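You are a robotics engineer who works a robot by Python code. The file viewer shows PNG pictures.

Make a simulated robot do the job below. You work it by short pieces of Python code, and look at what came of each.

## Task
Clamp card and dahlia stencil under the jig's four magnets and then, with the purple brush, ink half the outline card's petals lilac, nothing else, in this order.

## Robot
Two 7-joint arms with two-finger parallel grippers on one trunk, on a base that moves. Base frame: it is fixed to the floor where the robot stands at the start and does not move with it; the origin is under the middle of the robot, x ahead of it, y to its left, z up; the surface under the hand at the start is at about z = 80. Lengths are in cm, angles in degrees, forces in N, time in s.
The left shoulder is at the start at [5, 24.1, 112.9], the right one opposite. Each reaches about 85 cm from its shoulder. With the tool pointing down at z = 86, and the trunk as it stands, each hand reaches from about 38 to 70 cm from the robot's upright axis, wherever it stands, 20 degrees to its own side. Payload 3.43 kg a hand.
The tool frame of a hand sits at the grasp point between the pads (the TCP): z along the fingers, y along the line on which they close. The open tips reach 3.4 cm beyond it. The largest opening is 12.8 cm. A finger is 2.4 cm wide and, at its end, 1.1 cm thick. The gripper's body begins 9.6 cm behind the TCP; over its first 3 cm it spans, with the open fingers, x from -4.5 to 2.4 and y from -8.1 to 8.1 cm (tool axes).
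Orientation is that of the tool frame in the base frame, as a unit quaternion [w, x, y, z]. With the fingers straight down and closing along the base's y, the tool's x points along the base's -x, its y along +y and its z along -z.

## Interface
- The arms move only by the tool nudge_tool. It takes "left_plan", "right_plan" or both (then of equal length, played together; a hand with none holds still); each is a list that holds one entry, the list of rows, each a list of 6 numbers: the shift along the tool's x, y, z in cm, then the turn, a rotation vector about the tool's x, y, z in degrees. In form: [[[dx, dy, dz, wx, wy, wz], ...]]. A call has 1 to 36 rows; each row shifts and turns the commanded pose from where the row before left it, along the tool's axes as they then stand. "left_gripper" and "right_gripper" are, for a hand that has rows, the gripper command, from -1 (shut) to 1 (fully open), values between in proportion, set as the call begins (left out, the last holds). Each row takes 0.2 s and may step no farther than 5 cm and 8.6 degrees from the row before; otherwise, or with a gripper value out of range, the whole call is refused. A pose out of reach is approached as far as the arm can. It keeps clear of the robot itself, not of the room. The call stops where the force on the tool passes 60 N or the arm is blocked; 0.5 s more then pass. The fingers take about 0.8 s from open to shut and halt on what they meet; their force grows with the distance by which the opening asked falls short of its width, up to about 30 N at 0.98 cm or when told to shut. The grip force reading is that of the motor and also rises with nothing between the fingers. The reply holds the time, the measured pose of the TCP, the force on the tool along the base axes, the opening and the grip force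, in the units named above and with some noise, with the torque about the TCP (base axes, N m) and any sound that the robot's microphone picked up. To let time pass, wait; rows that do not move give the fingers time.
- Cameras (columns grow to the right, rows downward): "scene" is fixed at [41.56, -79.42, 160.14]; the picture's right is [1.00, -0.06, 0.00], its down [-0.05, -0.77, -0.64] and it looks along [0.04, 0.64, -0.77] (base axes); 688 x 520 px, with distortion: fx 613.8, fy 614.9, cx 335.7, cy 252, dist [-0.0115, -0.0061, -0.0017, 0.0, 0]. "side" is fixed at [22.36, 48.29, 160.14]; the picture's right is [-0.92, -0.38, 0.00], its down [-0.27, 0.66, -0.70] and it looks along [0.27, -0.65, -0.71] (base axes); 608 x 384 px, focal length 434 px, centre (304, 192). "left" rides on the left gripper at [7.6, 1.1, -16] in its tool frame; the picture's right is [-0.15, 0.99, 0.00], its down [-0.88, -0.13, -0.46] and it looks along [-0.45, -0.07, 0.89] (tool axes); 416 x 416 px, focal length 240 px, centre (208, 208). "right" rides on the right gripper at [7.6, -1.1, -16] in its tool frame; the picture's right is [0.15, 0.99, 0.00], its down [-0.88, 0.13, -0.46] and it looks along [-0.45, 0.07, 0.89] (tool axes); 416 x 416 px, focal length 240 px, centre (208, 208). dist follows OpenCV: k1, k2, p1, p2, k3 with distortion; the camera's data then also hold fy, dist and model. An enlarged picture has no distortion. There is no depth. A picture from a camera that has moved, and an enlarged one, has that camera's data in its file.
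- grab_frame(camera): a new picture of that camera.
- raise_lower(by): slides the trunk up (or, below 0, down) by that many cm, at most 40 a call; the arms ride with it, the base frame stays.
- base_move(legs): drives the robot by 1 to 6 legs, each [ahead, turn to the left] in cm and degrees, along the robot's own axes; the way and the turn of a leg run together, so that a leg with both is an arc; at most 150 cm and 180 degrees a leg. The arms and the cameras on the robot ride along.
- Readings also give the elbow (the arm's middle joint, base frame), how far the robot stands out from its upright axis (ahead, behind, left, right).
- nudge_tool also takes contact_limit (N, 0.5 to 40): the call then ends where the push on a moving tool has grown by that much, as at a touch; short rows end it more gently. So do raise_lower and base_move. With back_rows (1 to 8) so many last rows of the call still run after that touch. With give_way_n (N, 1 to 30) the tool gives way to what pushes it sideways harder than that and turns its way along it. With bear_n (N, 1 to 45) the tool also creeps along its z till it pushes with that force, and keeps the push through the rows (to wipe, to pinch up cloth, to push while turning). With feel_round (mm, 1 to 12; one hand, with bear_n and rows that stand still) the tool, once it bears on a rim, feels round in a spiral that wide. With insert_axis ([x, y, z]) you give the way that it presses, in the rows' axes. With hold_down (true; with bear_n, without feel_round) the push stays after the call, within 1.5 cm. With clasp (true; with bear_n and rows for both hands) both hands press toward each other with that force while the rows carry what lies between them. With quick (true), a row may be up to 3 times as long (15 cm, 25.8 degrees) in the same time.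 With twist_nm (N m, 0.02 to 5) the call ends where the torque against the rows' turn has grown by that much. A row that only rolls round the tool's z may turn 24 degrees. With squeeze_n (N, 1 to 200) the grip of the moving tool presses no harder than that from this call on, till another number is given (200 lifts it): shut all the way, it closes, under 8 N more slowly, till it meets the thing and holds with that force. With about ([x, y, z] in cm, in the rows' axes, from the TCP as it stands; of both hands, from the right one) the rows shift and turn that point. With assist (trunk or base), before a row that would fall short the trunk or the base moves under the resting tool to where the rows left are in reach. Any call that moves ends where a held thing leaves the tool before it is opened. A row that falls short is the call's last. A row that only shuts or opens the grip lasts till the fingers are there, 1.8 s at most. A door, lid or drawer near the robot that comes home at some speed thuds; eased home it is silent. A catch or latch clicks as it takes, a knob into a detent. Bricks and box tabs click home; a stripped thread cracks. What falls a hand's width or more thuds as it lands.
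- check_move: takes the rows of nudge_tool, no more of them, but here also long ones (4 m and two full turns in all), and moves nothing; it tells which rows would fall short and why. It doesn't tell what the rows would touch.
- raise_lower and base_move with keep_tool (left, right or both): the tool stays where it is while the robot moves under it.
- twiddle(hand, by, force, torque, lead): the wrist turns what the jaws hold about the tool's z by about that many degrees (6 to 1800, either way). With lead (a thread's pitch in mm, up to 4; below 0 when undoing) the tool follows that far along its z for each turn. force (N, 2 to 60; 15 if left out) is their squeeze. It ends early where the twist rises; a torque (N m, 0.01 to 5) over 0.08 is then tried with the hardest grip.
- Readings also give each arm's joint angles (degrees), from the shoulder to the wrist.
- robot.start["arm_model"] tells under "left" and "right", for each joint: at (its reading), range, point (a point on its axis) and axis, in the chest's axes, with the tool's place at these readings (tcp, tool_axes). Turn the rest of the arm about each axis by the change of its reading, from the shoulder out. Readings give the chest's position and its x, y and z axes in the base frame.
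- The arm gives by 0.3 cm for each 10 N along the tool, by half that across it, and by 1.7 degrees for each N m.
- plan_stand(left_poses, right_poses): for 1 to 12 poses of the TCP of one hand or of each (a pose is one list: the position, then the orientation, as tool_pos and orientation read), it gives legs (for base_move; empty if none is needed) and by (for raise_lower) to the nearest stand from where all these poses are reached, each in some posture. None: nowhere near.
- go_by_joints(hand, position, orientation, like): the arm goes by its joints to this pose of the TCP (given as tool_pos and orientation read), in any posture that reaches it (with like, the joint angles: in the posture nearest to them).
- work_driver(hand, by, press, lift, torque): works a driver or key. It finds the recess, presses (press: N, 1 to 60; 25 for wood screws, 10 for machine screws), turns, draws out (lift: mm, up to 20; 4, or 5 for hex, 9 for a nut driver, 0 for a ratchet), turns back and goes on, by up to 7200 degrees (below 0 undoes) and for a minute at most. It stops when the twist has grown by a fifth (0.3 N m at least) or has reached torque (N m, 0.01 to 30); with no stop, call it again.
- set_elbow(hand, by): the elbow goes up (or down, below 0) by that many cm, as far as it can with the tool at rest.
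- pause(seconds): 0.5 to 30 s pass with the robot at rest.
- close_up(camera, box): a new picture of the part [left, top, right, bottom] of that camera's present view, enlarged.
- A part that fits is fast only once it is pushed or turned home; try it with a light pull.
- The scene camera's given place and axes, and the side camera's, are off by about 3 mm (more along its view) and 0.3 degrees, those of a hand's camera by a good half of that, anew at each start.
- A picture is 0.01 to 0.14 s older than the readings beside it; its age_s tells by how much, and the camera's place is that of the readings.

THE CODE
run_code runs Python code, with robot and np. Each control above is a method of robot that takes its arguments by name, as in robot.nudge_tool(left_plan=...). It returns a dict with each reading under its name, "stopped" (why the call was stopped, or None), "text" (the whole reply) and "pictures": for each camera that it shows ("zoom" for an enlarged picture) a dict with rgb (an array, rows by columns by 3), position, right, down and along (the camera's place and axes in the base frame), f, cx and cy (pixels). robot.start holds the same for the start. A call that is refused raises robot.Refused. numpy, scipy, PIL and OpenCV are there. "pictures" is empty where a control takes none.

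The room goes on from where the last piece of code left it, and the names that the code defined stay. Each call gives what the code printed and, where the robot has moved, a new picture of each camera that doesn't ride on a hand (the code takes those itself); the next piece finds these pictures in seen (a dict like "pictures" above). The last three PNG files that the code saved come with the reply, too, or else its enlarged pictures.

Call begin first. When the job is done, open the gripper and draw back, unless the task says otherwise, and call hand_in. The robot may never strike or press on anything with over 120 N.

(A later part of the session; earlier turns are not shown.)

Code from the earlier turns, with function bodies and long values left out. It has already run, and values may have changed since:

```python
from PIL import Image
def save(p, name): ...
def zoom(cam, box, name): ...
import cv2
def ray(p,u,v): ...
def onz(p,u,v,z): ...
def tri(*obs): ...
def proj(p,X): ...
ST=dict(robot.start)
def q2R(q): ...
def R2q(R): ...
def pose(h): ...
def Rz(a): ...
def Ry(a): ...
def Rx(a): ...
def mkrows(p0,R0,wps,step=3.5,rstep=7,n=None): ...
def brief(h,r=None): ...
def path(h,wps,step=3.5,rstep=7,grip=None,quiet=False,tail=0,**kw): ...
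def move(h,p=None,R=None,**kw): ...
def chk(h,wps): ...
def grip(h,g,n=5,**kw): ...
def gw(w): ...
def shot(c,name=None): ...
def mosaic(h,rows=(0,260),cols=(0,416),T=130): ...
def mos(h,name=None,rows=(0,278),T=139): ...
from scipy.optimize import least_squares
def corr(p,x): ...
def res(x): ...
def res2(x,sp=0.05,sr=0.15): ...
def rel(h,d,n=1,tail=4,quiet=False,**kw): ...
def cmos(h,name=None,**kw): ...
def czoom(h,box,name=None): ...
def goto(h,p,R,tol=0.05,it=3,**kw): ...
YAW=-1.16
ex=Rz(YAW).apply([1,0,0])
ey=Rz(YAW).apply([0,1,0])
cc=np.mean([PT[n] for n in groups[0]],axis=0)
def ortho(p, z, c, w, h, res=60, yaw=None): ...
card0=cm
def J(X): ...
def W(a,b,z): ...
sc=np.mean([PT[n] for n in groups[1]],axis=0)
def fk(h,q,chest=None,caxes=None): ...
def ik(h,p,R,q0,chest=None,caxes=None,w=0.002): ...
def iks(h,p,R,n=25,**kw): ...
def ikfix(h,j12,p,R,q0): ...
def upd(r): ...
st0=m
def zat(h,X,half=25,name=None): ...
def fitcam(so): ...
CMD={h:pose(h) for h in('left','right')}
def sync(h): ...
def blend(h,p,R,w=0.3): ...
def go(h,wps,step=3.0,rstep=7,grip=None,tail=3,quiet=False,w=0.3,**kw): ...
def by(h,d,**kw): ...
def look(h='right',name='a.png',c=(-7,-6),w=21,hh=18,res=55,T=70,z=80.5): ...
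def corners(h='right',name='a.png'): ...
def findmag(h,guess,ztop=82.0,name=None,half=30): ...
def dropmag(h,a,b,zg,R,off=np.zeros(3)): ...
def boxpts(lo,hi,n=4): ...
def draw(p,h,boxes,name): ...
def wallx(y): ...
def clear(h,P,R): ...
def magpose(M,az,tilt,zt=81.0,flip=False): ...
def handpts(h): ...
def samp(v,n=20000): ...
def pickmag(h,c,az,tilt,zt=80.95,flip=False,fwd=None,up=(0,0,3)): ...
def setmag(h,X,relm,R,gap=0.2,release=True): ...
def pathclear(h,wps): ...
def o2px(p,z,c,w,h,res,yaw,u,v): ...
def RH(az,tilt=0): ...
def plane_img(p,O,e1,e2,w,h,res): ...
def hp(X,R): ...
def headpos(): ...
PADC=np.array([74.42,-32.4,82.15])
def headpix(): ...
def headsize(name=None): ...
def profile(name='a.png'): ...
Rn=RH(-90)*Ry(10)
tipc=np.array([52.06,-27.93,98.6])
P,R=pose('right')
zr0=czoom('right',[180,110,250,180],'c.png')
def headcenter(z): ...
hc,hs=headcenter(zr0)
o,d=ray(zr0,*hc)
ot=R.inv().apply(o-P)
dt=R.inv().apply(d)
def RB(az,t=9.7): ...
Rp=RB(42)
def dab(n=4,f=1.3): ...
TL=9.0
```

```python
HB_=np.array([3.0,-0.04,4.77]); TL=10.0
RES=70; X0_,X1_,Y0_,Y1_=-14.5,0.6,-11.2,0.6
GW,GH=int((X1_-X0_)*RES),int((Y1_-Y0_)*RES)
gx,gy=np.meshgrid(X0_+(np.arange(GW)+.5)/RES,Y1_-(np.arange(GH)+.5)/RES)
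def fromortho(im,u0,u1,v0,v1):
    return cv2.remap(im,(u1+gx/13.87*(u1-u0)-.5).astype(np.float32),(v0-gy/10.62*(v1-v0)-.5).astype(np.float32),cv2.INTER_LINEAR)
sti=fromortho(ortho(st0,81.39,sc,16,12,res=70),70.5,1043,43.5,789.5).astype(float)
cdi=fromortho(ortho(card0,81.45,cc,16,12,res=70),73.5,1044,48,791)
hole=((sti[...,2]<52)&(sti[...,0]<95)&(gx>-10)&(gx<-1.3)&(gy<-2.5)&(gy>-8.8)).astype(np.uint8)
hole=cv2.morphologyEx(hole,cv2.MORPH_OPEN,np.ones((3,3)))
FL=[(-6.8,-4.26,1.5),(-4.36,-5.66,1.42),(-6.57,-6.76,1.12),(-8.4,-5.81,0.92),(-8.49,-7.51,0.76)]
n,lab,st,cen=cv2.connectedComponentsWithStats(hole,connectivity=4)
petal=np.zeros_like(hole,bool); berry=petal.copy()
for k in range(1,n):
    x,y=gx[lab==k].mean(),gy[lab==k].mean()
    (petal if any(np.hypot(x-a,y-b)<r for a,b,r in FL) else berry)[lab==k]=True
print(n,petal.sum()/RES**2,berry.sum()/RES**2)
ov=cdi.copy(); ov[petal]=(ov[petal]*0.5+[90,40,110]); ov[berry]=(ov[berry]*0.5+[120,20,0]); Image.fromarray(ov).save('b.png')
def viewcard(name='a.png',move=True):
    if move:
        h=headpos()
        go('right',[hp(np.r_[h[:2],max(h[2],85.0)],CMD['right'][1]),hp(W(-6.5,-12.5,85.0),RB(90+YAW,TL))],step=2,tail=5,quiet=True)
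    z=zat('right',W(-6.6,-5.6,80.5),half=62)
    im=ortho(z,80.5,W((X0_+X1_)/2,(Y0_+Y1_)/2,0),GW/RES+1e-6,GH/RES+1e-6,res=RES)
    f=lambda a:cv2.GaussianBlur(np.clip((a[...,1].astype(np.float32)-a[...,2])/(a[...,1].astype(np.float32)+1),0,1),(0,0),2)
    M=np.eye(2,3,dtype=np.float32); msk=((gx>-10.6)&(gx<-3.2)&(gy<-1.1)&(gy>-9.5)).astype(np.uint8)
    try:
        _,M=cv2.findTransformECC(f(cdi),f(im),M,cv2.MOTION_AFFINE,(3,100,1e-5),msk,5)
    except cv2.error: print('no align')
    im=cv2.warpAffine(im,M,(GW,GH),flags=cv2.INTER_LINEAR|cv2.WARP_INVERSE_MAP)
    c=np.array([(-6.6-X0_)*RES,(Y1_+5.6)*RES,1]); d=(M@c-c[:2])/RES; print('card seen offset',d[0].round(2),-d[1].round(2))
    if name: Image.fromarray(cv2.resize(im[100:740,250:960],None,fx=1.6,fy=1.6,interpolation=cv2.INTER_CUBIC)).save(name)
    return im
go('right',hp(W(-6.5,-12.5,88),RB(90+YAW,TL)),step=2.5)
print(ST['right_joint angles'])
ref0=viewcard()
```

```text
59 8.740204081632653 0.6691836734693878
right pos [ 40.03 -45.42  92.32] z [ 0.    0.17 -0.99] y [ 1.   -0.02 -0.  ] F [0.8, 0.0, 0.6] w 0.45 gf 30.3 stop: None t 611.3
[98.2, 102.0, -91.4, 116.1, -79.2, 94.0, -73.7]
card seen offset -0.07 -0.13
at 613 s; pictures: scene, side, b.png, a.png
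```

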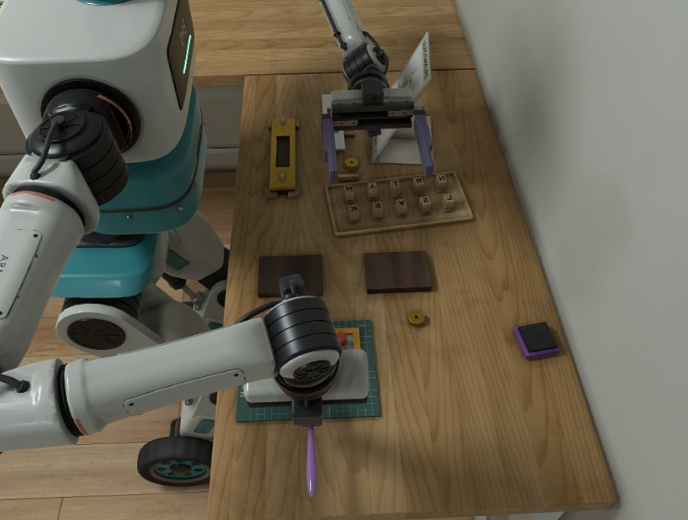

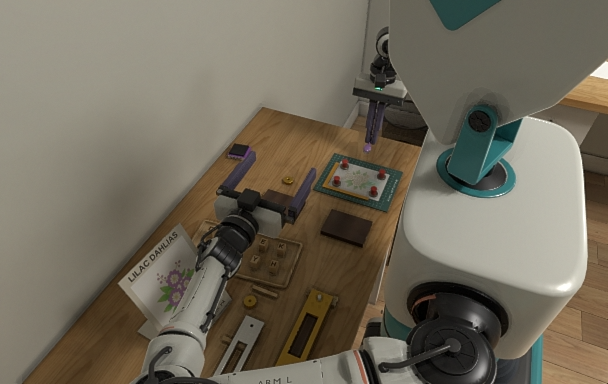

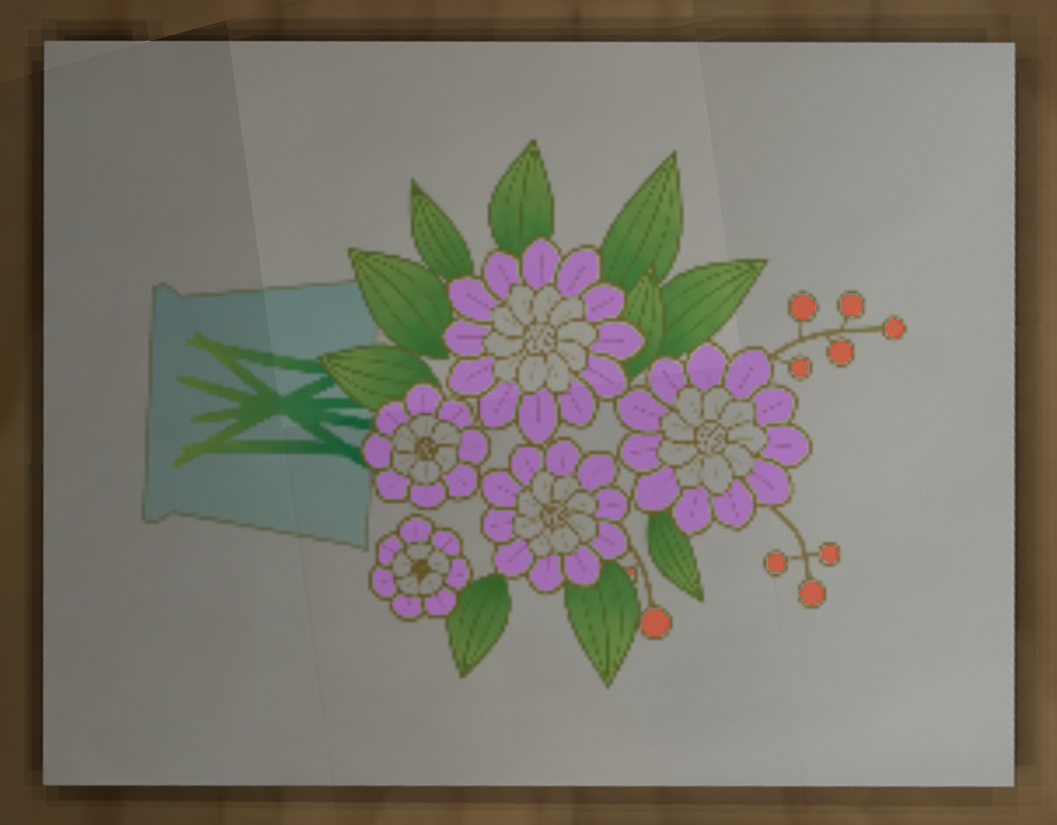

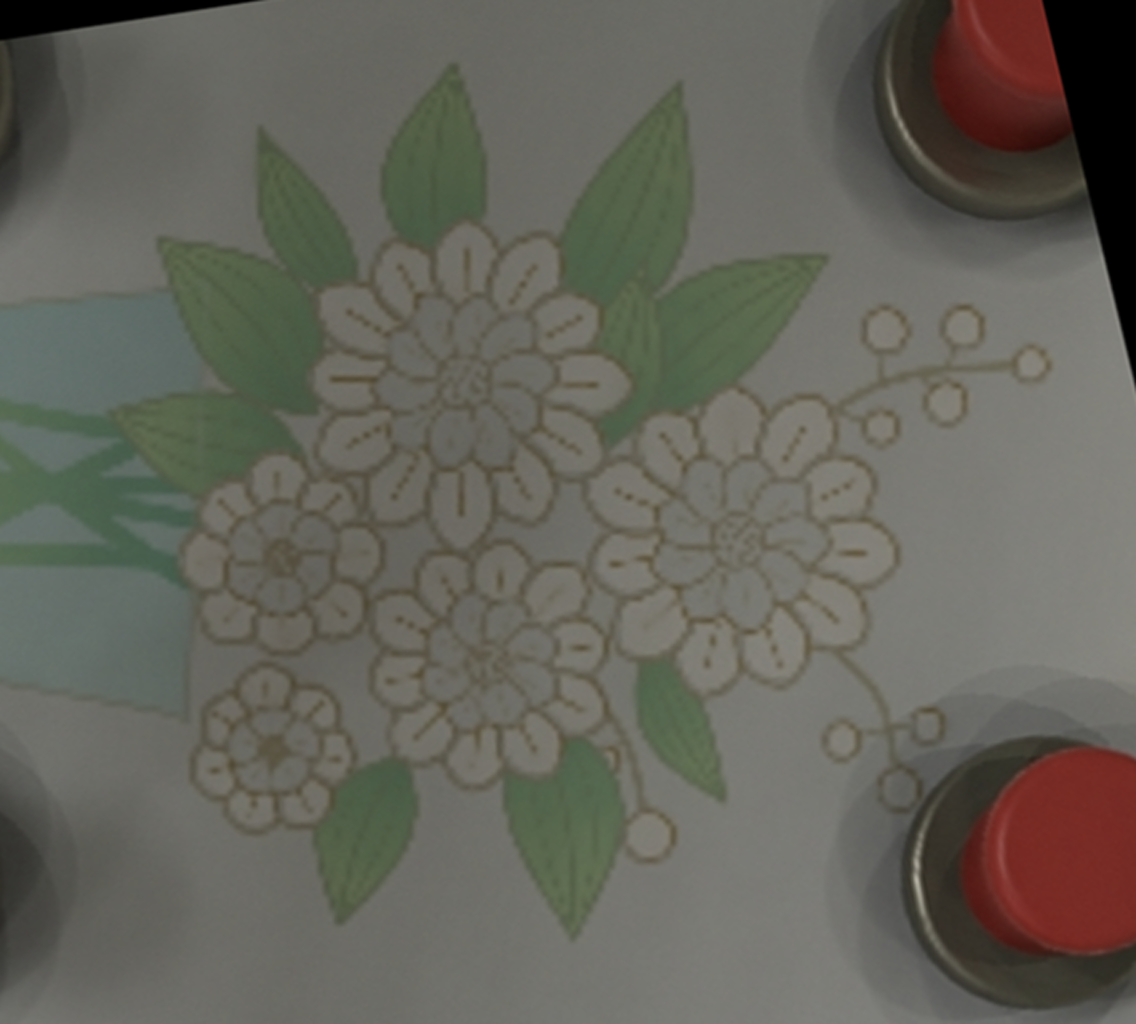

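```python
RI=RB(90+YAW,TL)
def touch(a,b,R,f=1.2):
    h=headpos()
    go('right',[hp(W(a,b,max(h[2],83.5)),R),hp(W(a,b,81.3),R)],step=1.5,tail=1,quiet=True)
    go('right',hp(W(a,b,80.68),R),step=0.2,tail=2,quiet=True)
    cp=CMD['right']
    r=by('right',[0,0,0],tail=9,bear_n=f,quiet=True)
    print('touch',J(headpos()),headpos()[2].round(2),r['right_mean force'])
    return r
def stroke(pts,start,f=1.2,step=0.2,R=None):
    # pts: card coordinates of the head, played as relative steps from start
    R=CMD['right'][1] if R is None else R
    P=[np.array(start,float)]
    for q in pts:
        q=np.array(q,float); k=max(1,int(np.ceil(np.linalg.norm(q-P[-1])/step))); a=P[-1]
        P+= [a+(q-a)*(i+1)/k for i in range(k)]
    rows=[[float(x) for x in R.inv().apply((b-a)[0]*ex+(b-a)[1]*ey)]+[0.,0.,0.] for a,b in zip(P[:-1],P[1:])]
    for i in range(0,len(rows),36):
        r=upd(robot.nudge_tool(right_plan=[rows[i:i+36]],bear_n=f)); sync('right')
        print('  at',J(headpos()),headpos()[2].round(2),'want',P[min(i+36,len(rows))],'F',r['right_force'],r['stopped'])
        if r['stopped']: break
def lift(d=2.5): by('right',[0,0,d],step=0.7,tail=1,quiet=True)
def circle(c,r,n=1,k=10,a0=0): return [(c[0]+r*np.cos(a0+2*np.pi*i/k),c[1]+r*np.sin(a0+2*np.pi*i/k)) for i in range(n*k+1)]
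touch(-7.0,-5.5,RI)
czoom('right',[140,60,300,220],'b.png')
stroke(circle((-7,-5.5),0.25,2)+[(-7,-5.5)],(-7,-5.5),R=RI)
lift()
im1=viewcard()
```

```text
touch [-7.06 -5.5 ] 80.51 [0.08, -0.02, 0.71]
  at [-7.01 -5.49] 80.51 want [-7.  -5.5] F [0.8, -0.4, 1.6] None
card seen offset -0.02 -0.15
at 627 s; pictures: scene, side, b.png, a.png
```

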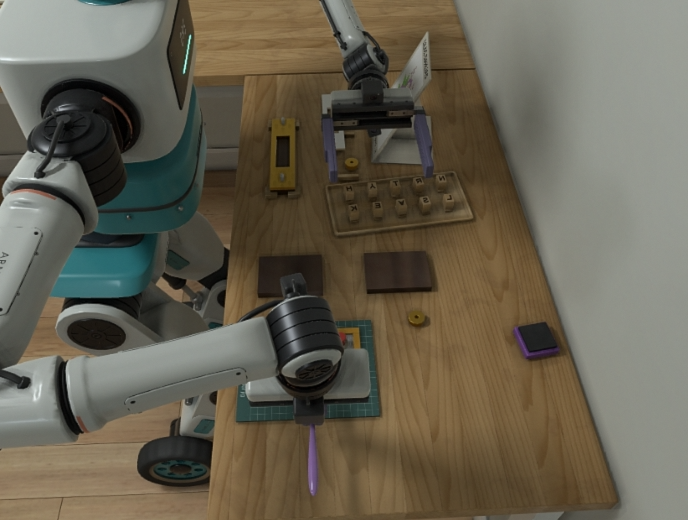

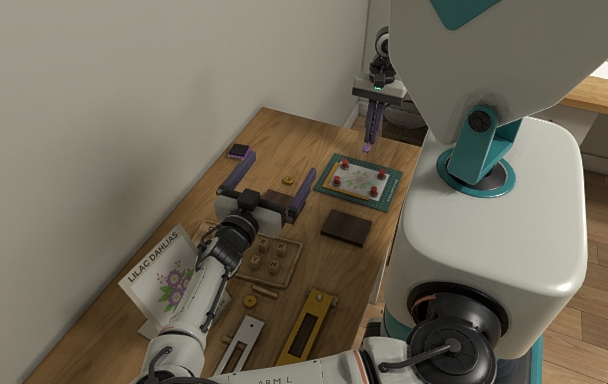

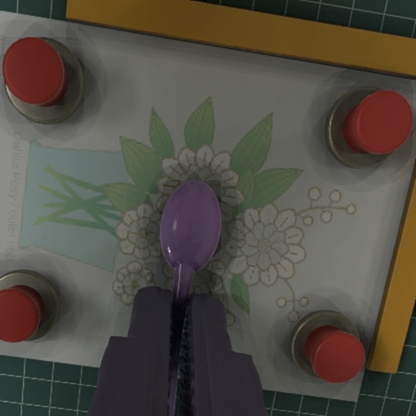

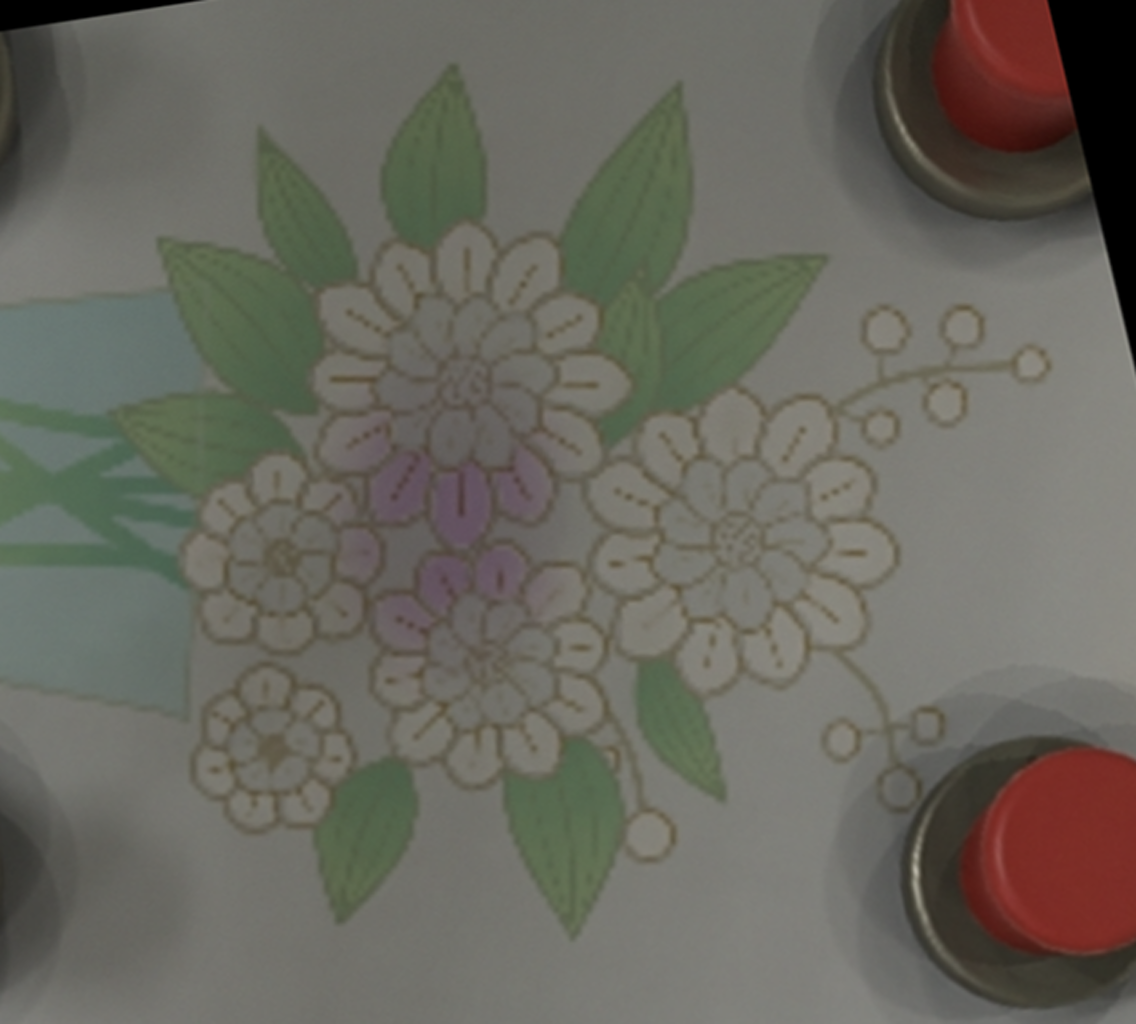

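```python
lines=cv2.GaussianBlur((cdi[...,2].astype(np.float32)/(cdi[...,0]+1.0)),(0,0),1)<0.88
core=(cv2.erode(petal.astype(np.uint8),np.ones((3,3)))>0)&~lines
bcore=(cv2.erode(berry.astype(np.uint8),np.ones((3,3)))>0)&~lines
def chroma(im):
    a=cv2.GaussianBlur(im.astype(np.float32),(0,0),1.2)+1; return np.log((a[...,0]+a[...,2])/2/a[...,1])
def dens(im,name='b.png'):
    D=chroma(im)-chroma(ref0)
    bg=(gx>-5)&(gx<-3.5)&(gy<-1.2)&(gy>-2.6); D=D-np.median(D[bg])
    v=cv2.applyColorMap(np.clip(D/0.6*255,0,255).astype(np.uint8),cv2.COLORMAP_TURBO)[...,::-1].copy()
    v[~(petal|berry)]//=3
    if name: Image.fromarray(cv2.resize(v[180:700,320:940],None,fx=1.6,fy=1.6)).save(name)
    d=D[core]; print('petal density pct 2/10/50/90',np.percentile(d,[2,10,50,90]),'share>0.15 %.2f >0.25 %.2f >0.33 %.2f'%((d>.15).mean(),(d>.25).mean(),(d>.33).mean()),'max',np.percentile(d,99.5).round(2))
    return D
D1=dens(im1)
for y in (-4.8,-5.3,-5.9,-6.3):
    i=int((Y1_-y)*RES); print(y,[ (round(gx[i,j],1),round(float(D1[i,j]),2)) for j in range(430,640,14) if core[i,j]])
zz=zat('side',[60,16,90],half=28,name='c.png'); a=chroma(zz['rgb']); print('sample',np.percentile(a[a>0.2],[25,50,75,90]),'paper',np.median(a[(zz['rgb'].min(2)>95)&(a<0.2)]))
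```

```text
petal density pct 2/10/50/90 [-0.01 -0.01  0.    0.13] share>0.15 0.08 >0.25 0.00 >0.33 0.00 max 0.2
-4.8 [(np.float64(-8.0), 0.02), (np.float64(-7.6), 0.11), (np.float64(-5.8), 0.01)]
-5.3 [(np.float64(-8.2), -0.0), (np.float64(-7.6), 0.13), (np.float64(-7.4), 0.17), (np.float64(-7.0), 0.19), (np.float64(-6.8), 0.18), (np.float64(-6.4), 0.16), (np.float64(-6.2), 0.12), (np.float64(-5.6), 0.0)]
-5.9 [(np.float64(-7.8), 0.06), (np.float64(-7.0), 0.18), (np.float64(-6.6), 0.17), (np.float64(-6.4), 0.14), (np.float64(-5.6), 0.0)]
-6.3 [(np.float64(-8.0), -0.0), (np.float64(-7.8), 0.04), (np.float64(-7.6), 0.07), (np.float64(-7.4), 0.12), (np.float64(-5.9), 0.02)]
sample [0.3  0.36 0.37 0.37] paper -0.031592123
at 627 s; pictures: b.png, c.png
```

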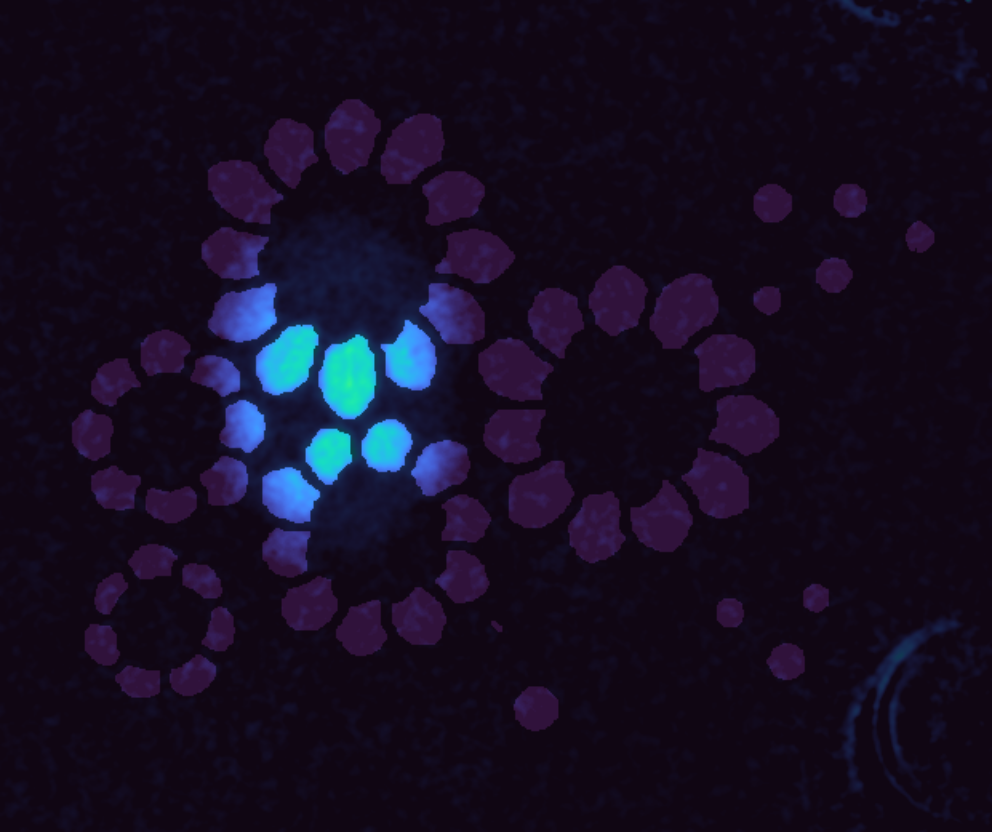

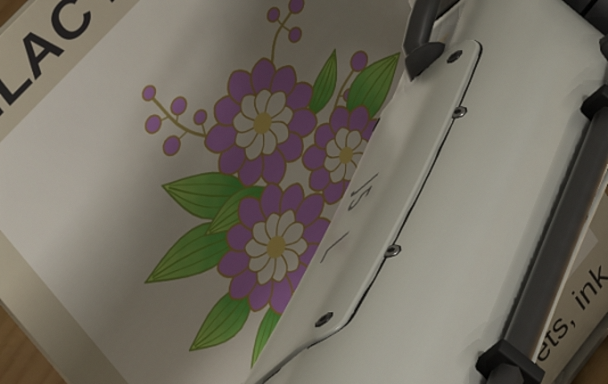

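```python
sel=core&(np.arange(GW)[None]%3==0)&(np.arange(GH)[:,None]%3==0)
PX,PY=gx[sel],gy[sel]; BXs,BYs=gx[berry][::5],gy[berry][::5]
def dense(pts,step=0.05):
    P=np.array(pts,float); s=np.r_[0,np.cumsum(np.linalg.norm(np.diff(P,axis=0),axis=1))]
    t=np.arange(step/2,s[-1],step); return np.c_[np.interp(t,s,P[:,0]),np.interp(t,s,P[:,1])]
def kern(X,Y,c,az,a,b,p=1):
    ca,sa=np.cos(np.radians(az)),np.sin(np.radians(az))
    dx=X[:,None]-c[None,:,0]; dy=Y[:,None]-c[None,:,1]
    return np.clip(1-((dx*ca+dy*sa)/b)**2-((-dx*sa+dy*ca)/a)**2,0,None)**p
path1=dense([(-7,-5.5)]+circle((-7,-5.5),0.25,2)+[(-7,-5.5)])
def f(x): return x[0]*kern(PX,PY,path1+x[4:6],90,x[1],x[2],x[3]).sum(1)*0.05-D1[sel]
s=least_squares(f,[0.06,1.0,1.4,1.0,0,0]); print(s.x,s.x[0],np.std(s.fun))
```

```text
[0.05 1.02 1.52 0.56 0.08 0.1 ] 0.052965851407935895 0.007572895676125712
at 627 s; pictures: none, as the robot has not moved
```

```python
from scipy.optimize import nnls
KA,KB,KP=1.02,1.5,0.65
OFF=np.array([-0.06,-0.11])
MAG=np.array([[-1.89,-1.63],[-1.69,-8.72],[-11.95,-1.73],[-12.08,-8.77]])
def magclear(c,az):
    u=np.array([np.cos(np.radians(az)),np.sin(np.radians(az))]); v=np.array([-u[1],u[0]]); out=9
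    for m_ in MAG:
        a,b=(m_-c)@u,abs((m_-c)@v)
        out=min(out,np.hypot(max(0,abs(a+3.3)-1.45),max(0,b-1.4))-0.87,np.hypot(max(0,abs(a+7)-6.4),max(0,b-0.6))-0.87,np.hypot(max(0,abs(a)-0.5),b)-1.0-1.2)
    return out
SW=0.2
ring=np.array(circle((0,0),SW,1,8)[:-1])
CAND=[];COL=[]
for az in (60,90,120):
    for x in np.arange(-9.4,-3.0,0.15):
        for y in np.arange(-8.4,-2.6,0.15):
            c=np.array([x,y])
            if magclear(c,az)<0.7: continue
            if kern(BXs,BYs,c[None],az,KA+SW+0.08,KB+SW+0.08).max()>0: continue
            col=kern(PX,PY,c+ring,az,KA,KB,KP).mean(1)
            if col.sum()<150: continue
            CAND.append((x,y,az)); COL.append(col)
CAND=np.array(CAND); COL=np.array(COL).T; print(COL.shape,'reachable',(COL.max(1)>0.25).mean(),(COL.max(1)>0.05).mean())
def plan(need,gain=0.055,lam=6.0,name='a.png',have=None,azs=(60,90,120)):
    ok=np.isin(CAND[:,2],azs); A=COL[::2][:,ok]*gain; b=need[::2]
    pen=np.where(CAND[ok,2]==90,1,1.25)*lam*0.004
    w,_=nnls(np.vstack([A,pen[None]]),np.r_[b,0],maxiter=20000)
    items=[[*c,x] for c,x in zip(CAND[ok],w) if x>0.05]
    merged=[]
    for it in sorted(items,key=lambda t:-t[3]):
        for m_ in merged:
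            if m_[2]==it[2] and np.hypot(m_[0]-it[0],m_[1]-it[1])<0.33: m_[3]+=it[3]; break
        else: merged.append(list(it))
    merged=np.array([m_ for m_ in merged if m_[3]>0.5])
    pred=sum(kern(PX,PY,m_[:2]+ring,m_[2],KA,KB,KP).mean(1)*m_[3]*gain for m_ in merged)+(0 if have is None else have)
    print(len(merged),'swirls',merged[:,3].sum().round(1),'cm; predicted pct 1/5/50/95',np.percentile(pred,[1,5,50,95]))
    v=np.zeros((GH,GW),np.float32); v[sel]=pred; v=cv2.dilate(v,np.ones((3,3)))
    v=cv2.applyColorMap(np.clip(v/0.6*255,0,255).astype(np.uint8),cv2.COLORMAP_TURBO)[...,::-1].copy(); v[berry]=255
    for x,y,az,L in merged: cv2.circle(v,(int((x-X0_)*RES),int((Y1_-y)*RES)),int(2+L),{60:(255,0,0),90:(255,255,255),120:(0,255,255)}[int(az)],1)
    if name: Image.fromarray(cv2.resize(v[180:700,320:940],None,fx=1.6,fy=1.6)).save(name)
    return merged
PL=plan(0.35-D1[sel],have=D1[sel]); print(PL)
```

```text
(3392, 1610) reachable 0.9669811320754716 0.9991155660377359
17 swirls 60.2 cm; predicted pct 1/5/50/95 [0.07 0.15 0.34 0.42]
[[ -4.3   -6.15  60.     8.97]
 [ -4.6   -4.65  60.     6.54]
 [ -8.65  -7.95  90.     4.82]
 [ -6.85  -7.5   90.     6.92]
 [ -9.1   -5.4   90.     3.36]
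 [ -5.8   -6.    60.     2.97]
 [ -6.25  -6.    90.     2.53]
 [ -6.1   -3.75  90.     6.96]
 [ -7.6   -3.45  90.     2.27]
 [ -7.45  -3.    90.     3.23]
 [ -7.75  -5.4   90.     3.21]
 [ -8.35  -7.05  90.     2.82]
 [ -8.35  -6.   120.     1.39]
 [ -8.65  -5.25  90.     1.67]
 [ -7.9   -3.75  90.     0.96]
 [ -9.1   -6.6   90.     0.83]
 [ -6.25  -6.3   60.     0.69]]
at 627 s; pictures: a.png
```

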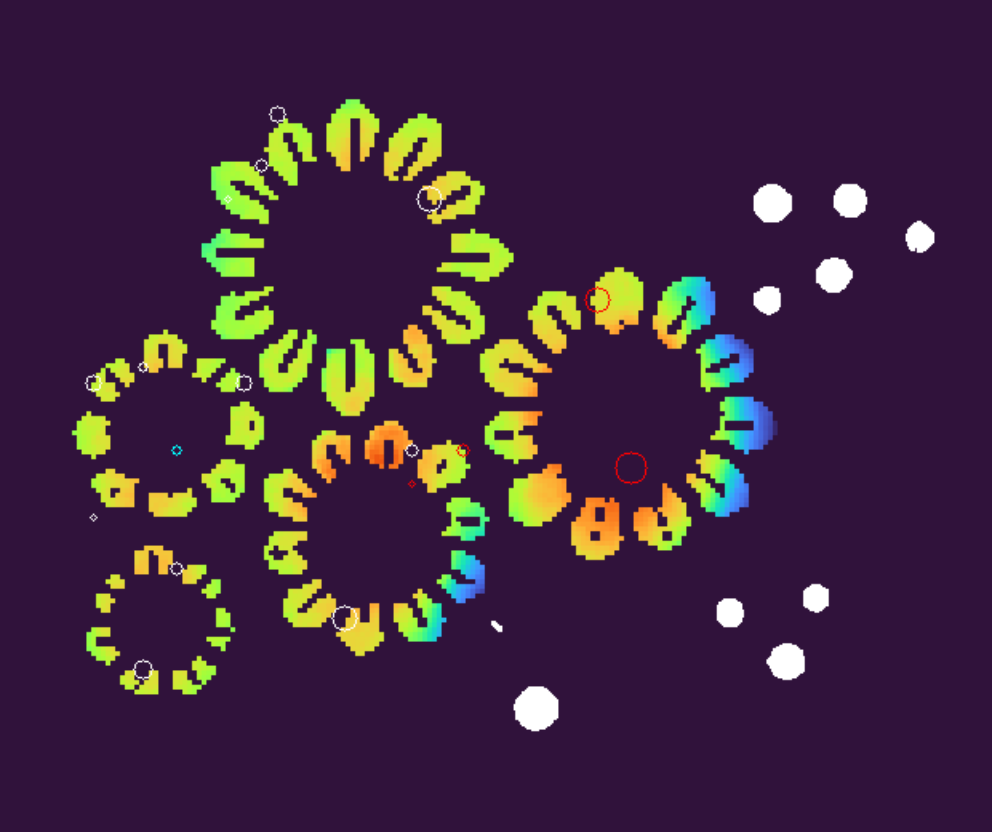

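```python
def swirlpath(items):
    pts=[]
    for x,y,az,L in items:
        n=max(2,int(round(L/0.153)))
        a0=0 if not pts else np.arctan2(pts[-1][1]-y,pts[-1][0]-x)
        pts+=[(x+SW*np.cos(a0+i*np.pi/4),y+SW*np.sin(a0+i*np.pi/4)) for i in range(n+1)]
    return pts
LOG=[]
def paint(items,f=1.2):
    az=items[0][2]; R=RB(az+YAW,TL); pts=swirlpath(items)
    dp=dense(pts)
    assert kern(BXs,BYs,dp,az,KA+0.03,KB+0.03).max()==0,'bud'
    assert min(magclear(c,az) for c in dp[::4])>0.4,'magnet'
    Q=np.array(pts)+OFF
    touch(*Q[0],R,f); stroke(Q[1:],Q[0],f,R=R); lift()
    LOG.append((az,dp)); return dp
dp=paint([(-8.65,-7.95,90,4.5),(-8.35,-7.05,90,2.2),(-9.1,-5.4,90,3.0),(-8.65,-5.25,90,1.4),(-7.75,-5.4,90,2.4)])
im2=viewcard(); D2=dens(im2)
def fitgain(dD,dp,az,base=None):
    K=kern(PX,PY,dp,az,KA,KB,KP)*0.05; s_=np.arange(len(dp))*0.05
    def f(x): return (kern(PX,PY,dp[::2]+x[2:4],az,KA,KB,KP)*0.1*x[0]*np.exp(-x[1]*s_[::2])).sum(1)-dD[sel]
    s=least_squares(f,[0.05,0.01,0,0]); print('gain %.3f decay %.3f'%tuple(s.x[:2]),'off',s.x[2:],'rms %.3f'%np.std(s.fun),'len',s_[-1])
fitgain(D2-D1,dp,90)
```

```text
touch [-8.44 -7.97] 80.56 [-0.09, -0.22, 0.56]
  at [-8.27 -7.22] 80.67 want [-8.23 -7.24] F [0.2, -0.8, 0.6] None
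  at [-9.1  -5.83] 80.43 want [-9.09 -5.7 ] F [0.7, -0.9, 1.4] None
  at [-7.95 -5.49] 80.63 want [-8.01 -5.51] F [0.6, -0.8, 2.3] None
card seen offset 0.02 -0.08
petal density pct 2/10/50/90 [-0.01 -0.    0.01  0.26] share>0.15 0.30 >0.25 0.12 >0.33 0.00 max 0.32
gain 0.041 decay -0.006 off [ 0.04 -0.01] rms 0.016 len 17.0
at 658 s; pictures: scene, side, a.png, b.png
```

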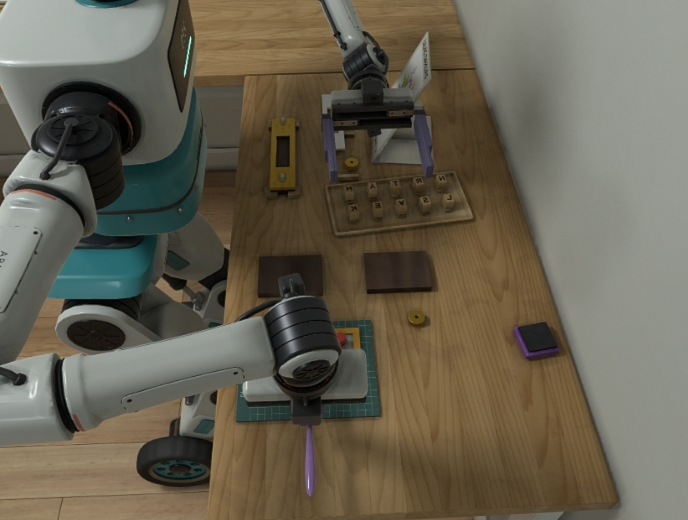

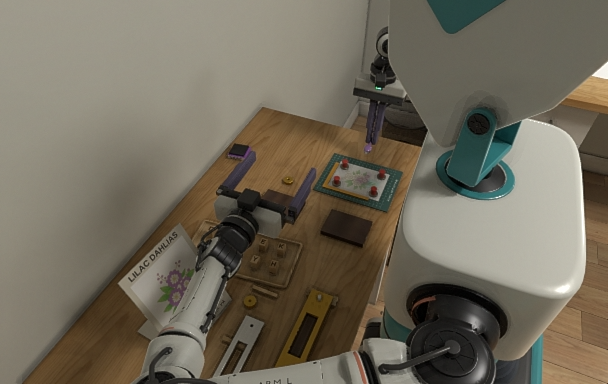

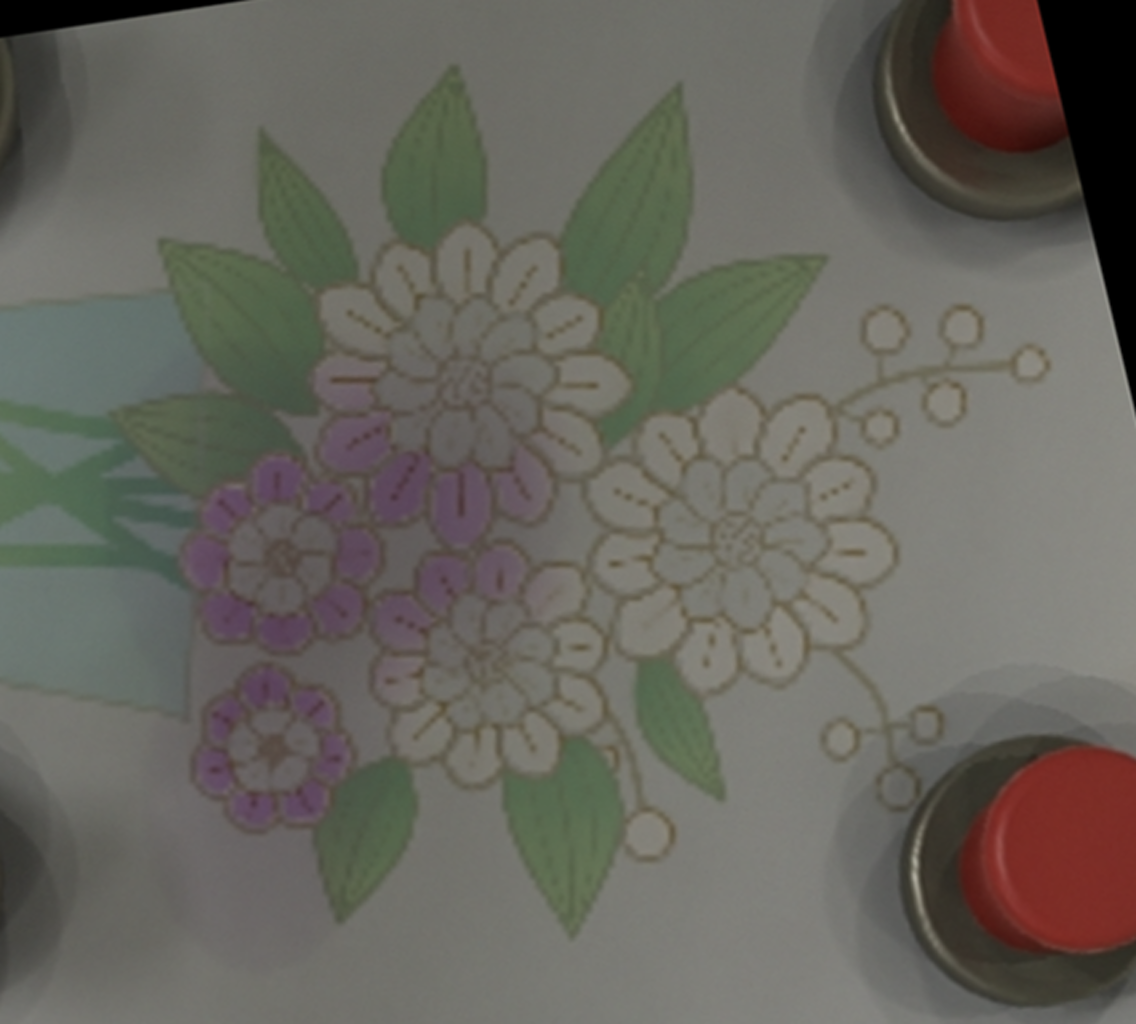

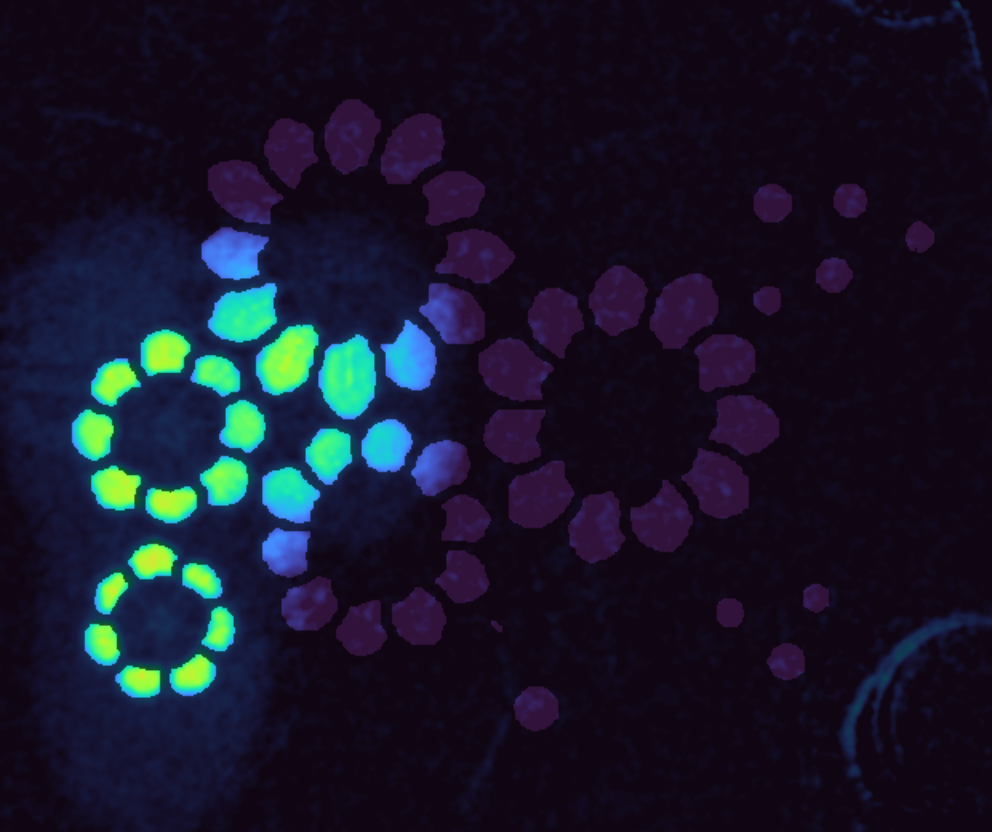

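```python
dp=paint([(-7.85,-3.8,90,3.0),(-7.4,-3.1,90,4.0),(-6.6,-3.0,90,1.5),(-6.05,-3.8,90,6.5),(-6.2,-5.6,90,2.0),(-7.1,-7.45,90,6.0)])
im3=viewcard(); D3=dens(im3); fitgain(D3-D2,dp,90)
print(headcenter(czoom('right',[180,110,250,180])))
```

```text
touch [-7.72 -3.91] 80.62 [0.27, -0.22, 1.07]
  at [-7.39 -2.99] 80.56 want [-7.32 -3.06] F [0.6, 0.6, 0.5] None
  at [-5.96 -3.7 ] 80.43 want [-5.95 -3.79] F [-0.5, -0.3, 0.4] None
  at [-6.15 -3.9 ] 80.5 want [-6.27 -4.03] F [0.0, 0.0, 2.2] None
  at [-7.11 -7.66] 80.45 want [-7.11 -7.75] F [-0.3, -0.8, 3.1] None
  at [-7.01 -7.52] 80.48 want [-6.97 -7.51] F [-0.1, -0.2, 0.7] None
card seen offset -0.09 -0.09
petal density pct 2/10/50/90 [-0.01 -0.    0.23  0.33] share>0.15 0.62 >0.25 0.45 >0.33 0.09 max 0.37
gain 0.041 decay 0.004 off [ 0.09 -0.  ] rms 0.021 len 28.0
(array([208.86, 218.37]), np.float64(76.70903829402083))
at 704 s; pictures: scene, side, a.png, b.png
```

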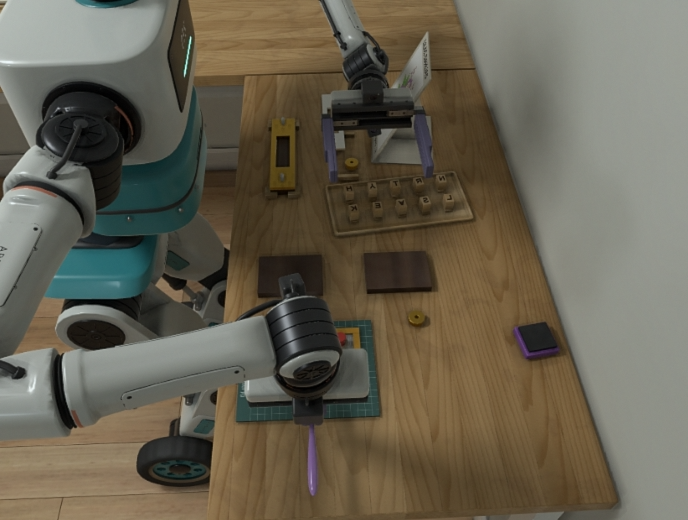

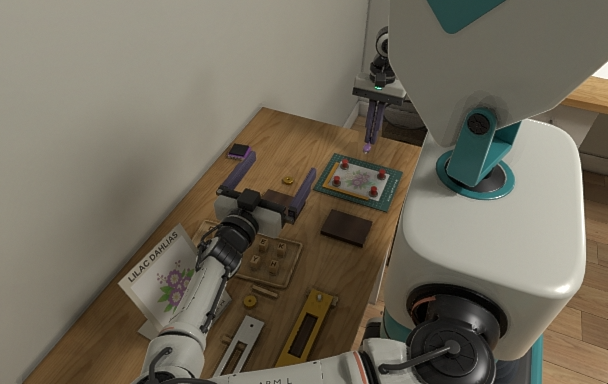

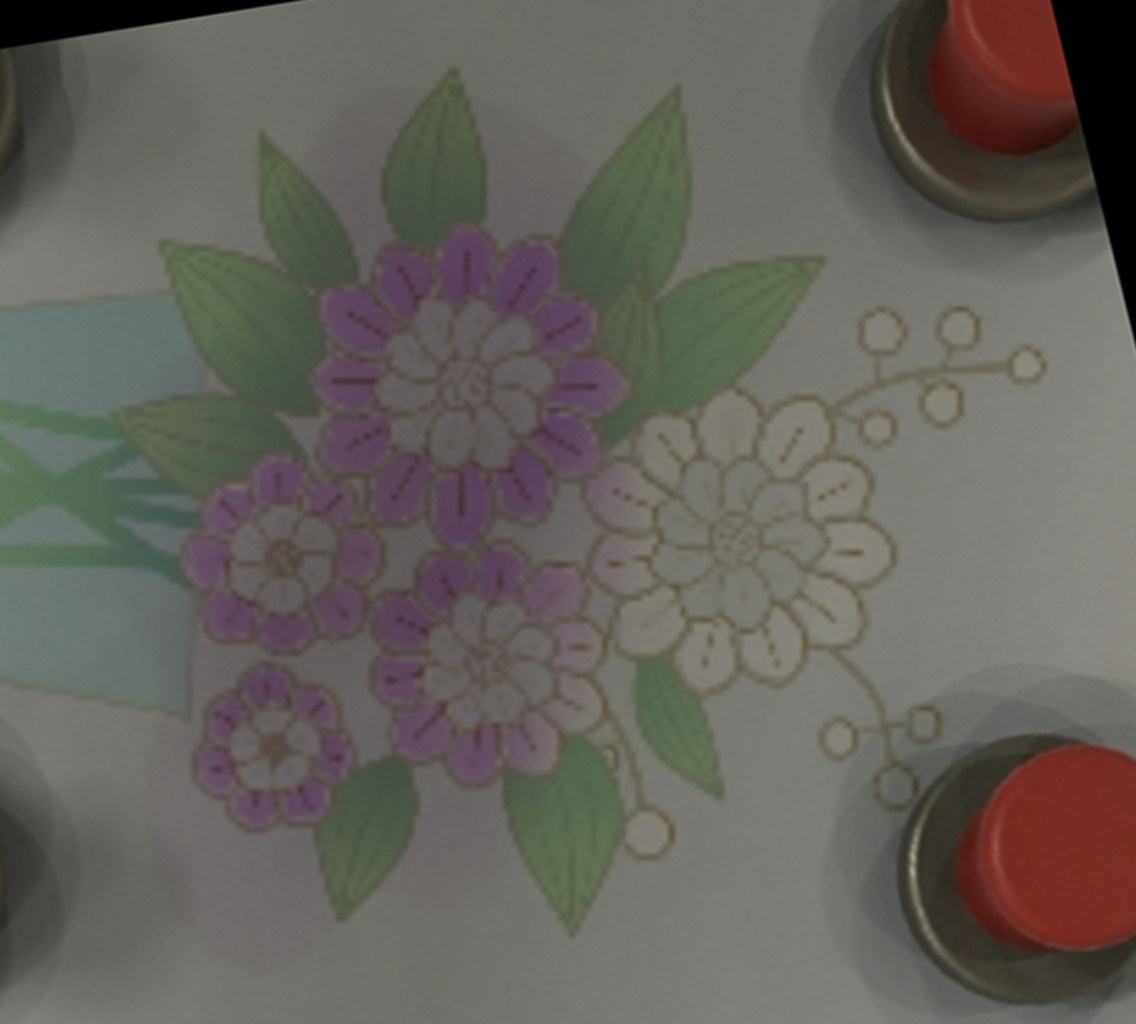

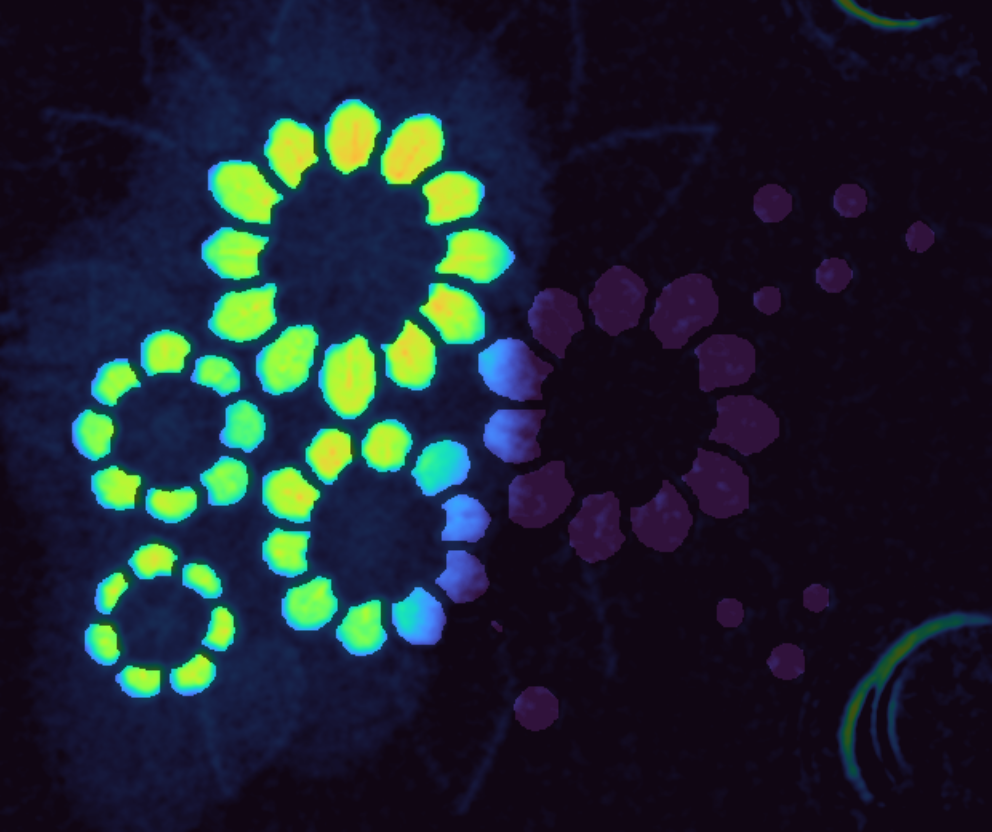

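```python
zz=czoom('right',[180,110,250,180]); Image.fromarray(np.hstack([zr0['rgb'],zz['rgb']])).save('c.png')
def viewcard(name='a.png',move=True):
    if move:
        h=headpos()
        go('right',[hp(np.r_[h[:2],max(h[2],85.0)],CMD['right'][1]),hp(W(-6.5,-12.5,85.0),RB(90+YAW,TL))],step=2,tail=5,quiet=True)
    z=zat('right',W(-6.6,-5.6,80.5),half=62)
    im=ortho(z,80.5,W((X0_+X1_)/2,(Y0_+Y1_)/2,0),GW/RES+1e-6,GH/RES+1e-6,res=RES)
    def f(a):
        a=a.astype(np.float32)+1; y=np.clip(np.log(a[...,1]/a[...,2]),0,1); return cv2.GaussianBlur(y,(0,0),2)-cv2.GaussianBlur(y,(0,0),9)
    M=np.eye(2,3,dtype=np.float32); M[:,2]=(-3,7)
    msk=(gx>-10.4)&(gx<-1.3)&(gy<-1.1)&(gy>-9.5)
    for m_ in MAG: msk&=np.hypot(gx-m_[0],gy-m_[1])>1.7
    fi=cv2.warpAffine(f(im),np.eye(2,3),(GW,GH))*msk; ft=f(ref0)*msk
    _,M=cv2.findTransformECC(cv2.GaussianBlur(ft,(0,0),3),cv2.GaussianBlur(fi,(0,0),3),M,cv2.MOTION_TRANSLATION,(3,100,1e-5),None,5)
    _,M=cv2.findTransformECC(ft,fi,M,cv2.MOTION_AFFINE,(3,100,1e-6),None,3)
    im=cv2.warpAffine(im,M,(GW,GH),flags=cv2.INTER_LINEAR|cv2.WARP_INVERSE_MAP)
    c=np.array([(-6.6-X0_)*RES,(Y1_+5.6)*RES,1]); d=(M@c-c[:2])/RES; print('card seen offset',d[0].round(2),-d[1].round(2))
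    if name: Image.fromarray(cv2.resize(im[100:740,250:960],None,fx=1.6,fy=1.6,interpolation=cv2.INTER_CUBIC)).save(name)
    return im
im3=viewcard(None,move=False); D3=dens(im3)
# sharper estimate of the footprint from the tint left on the stencil and the petals
core=(cv2.erode(petal.astype(np.uint8),np.ones((5,5)))>0)&~lines
sel=core&(np.arange(GW)[None]%3==0)&(np.arange(GH)[:,None]%3==0); PX,PY=gx[sel],gy[sel]
paths=[path1+[0.06,0.11]]+[l[1] for l in LOG]
def model(x):
    dose=sum(g*kern(PX,PY,p_[::2]+x[3:5],90,x[0],x[1],x[2]).sum(1)*0.1 for g,p_ in zip(x[6:],paths))
    return x[5]*(1-np.exp(-dose/x[5]))
s=least_squares(lambda x:model(x)-D3[sel],[1,1.5,0.8,0,0,0.6,0.06,0.06,0.06]); print(np.round(s.x,3).tolist(),np.std(s.fun))
for az in (0,30,45):
    chk('right',[hp(W(-4,-5.9,83),RB(az+YAW,TL)),hp(W(-4,-5.9,80.5),RB(az+YAW,TL)),hp(W(-5.5,-6.2,80.5),RB(az+YAW,TL))])
```

```text
card seen offset -0.09 -0.09
petal density pct 2/10/50/90 [-0.01 -0.    0.24  0.33] share>0.15 0.62 >0.25 0.46 >0.33 0.08 max 0.37
[1.026, 1.547, 0.67, 0.037, 0.039, 0.699, 0.065, 0.057, 0.053] 0.018442170672832183
right hand would fall short: row 3 (row 3: joint 4 at its end (1 is at the shoulder); short by 0.9 cm and 0.0 degrees; the last pose is in reach with the trunk moved by 5.0 cm; with assist the robot looks for a place from which the rows are in reach)
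every row is in reach
every row is in reach
at 704 s; pictures: scene, side, c.png, b.png
```

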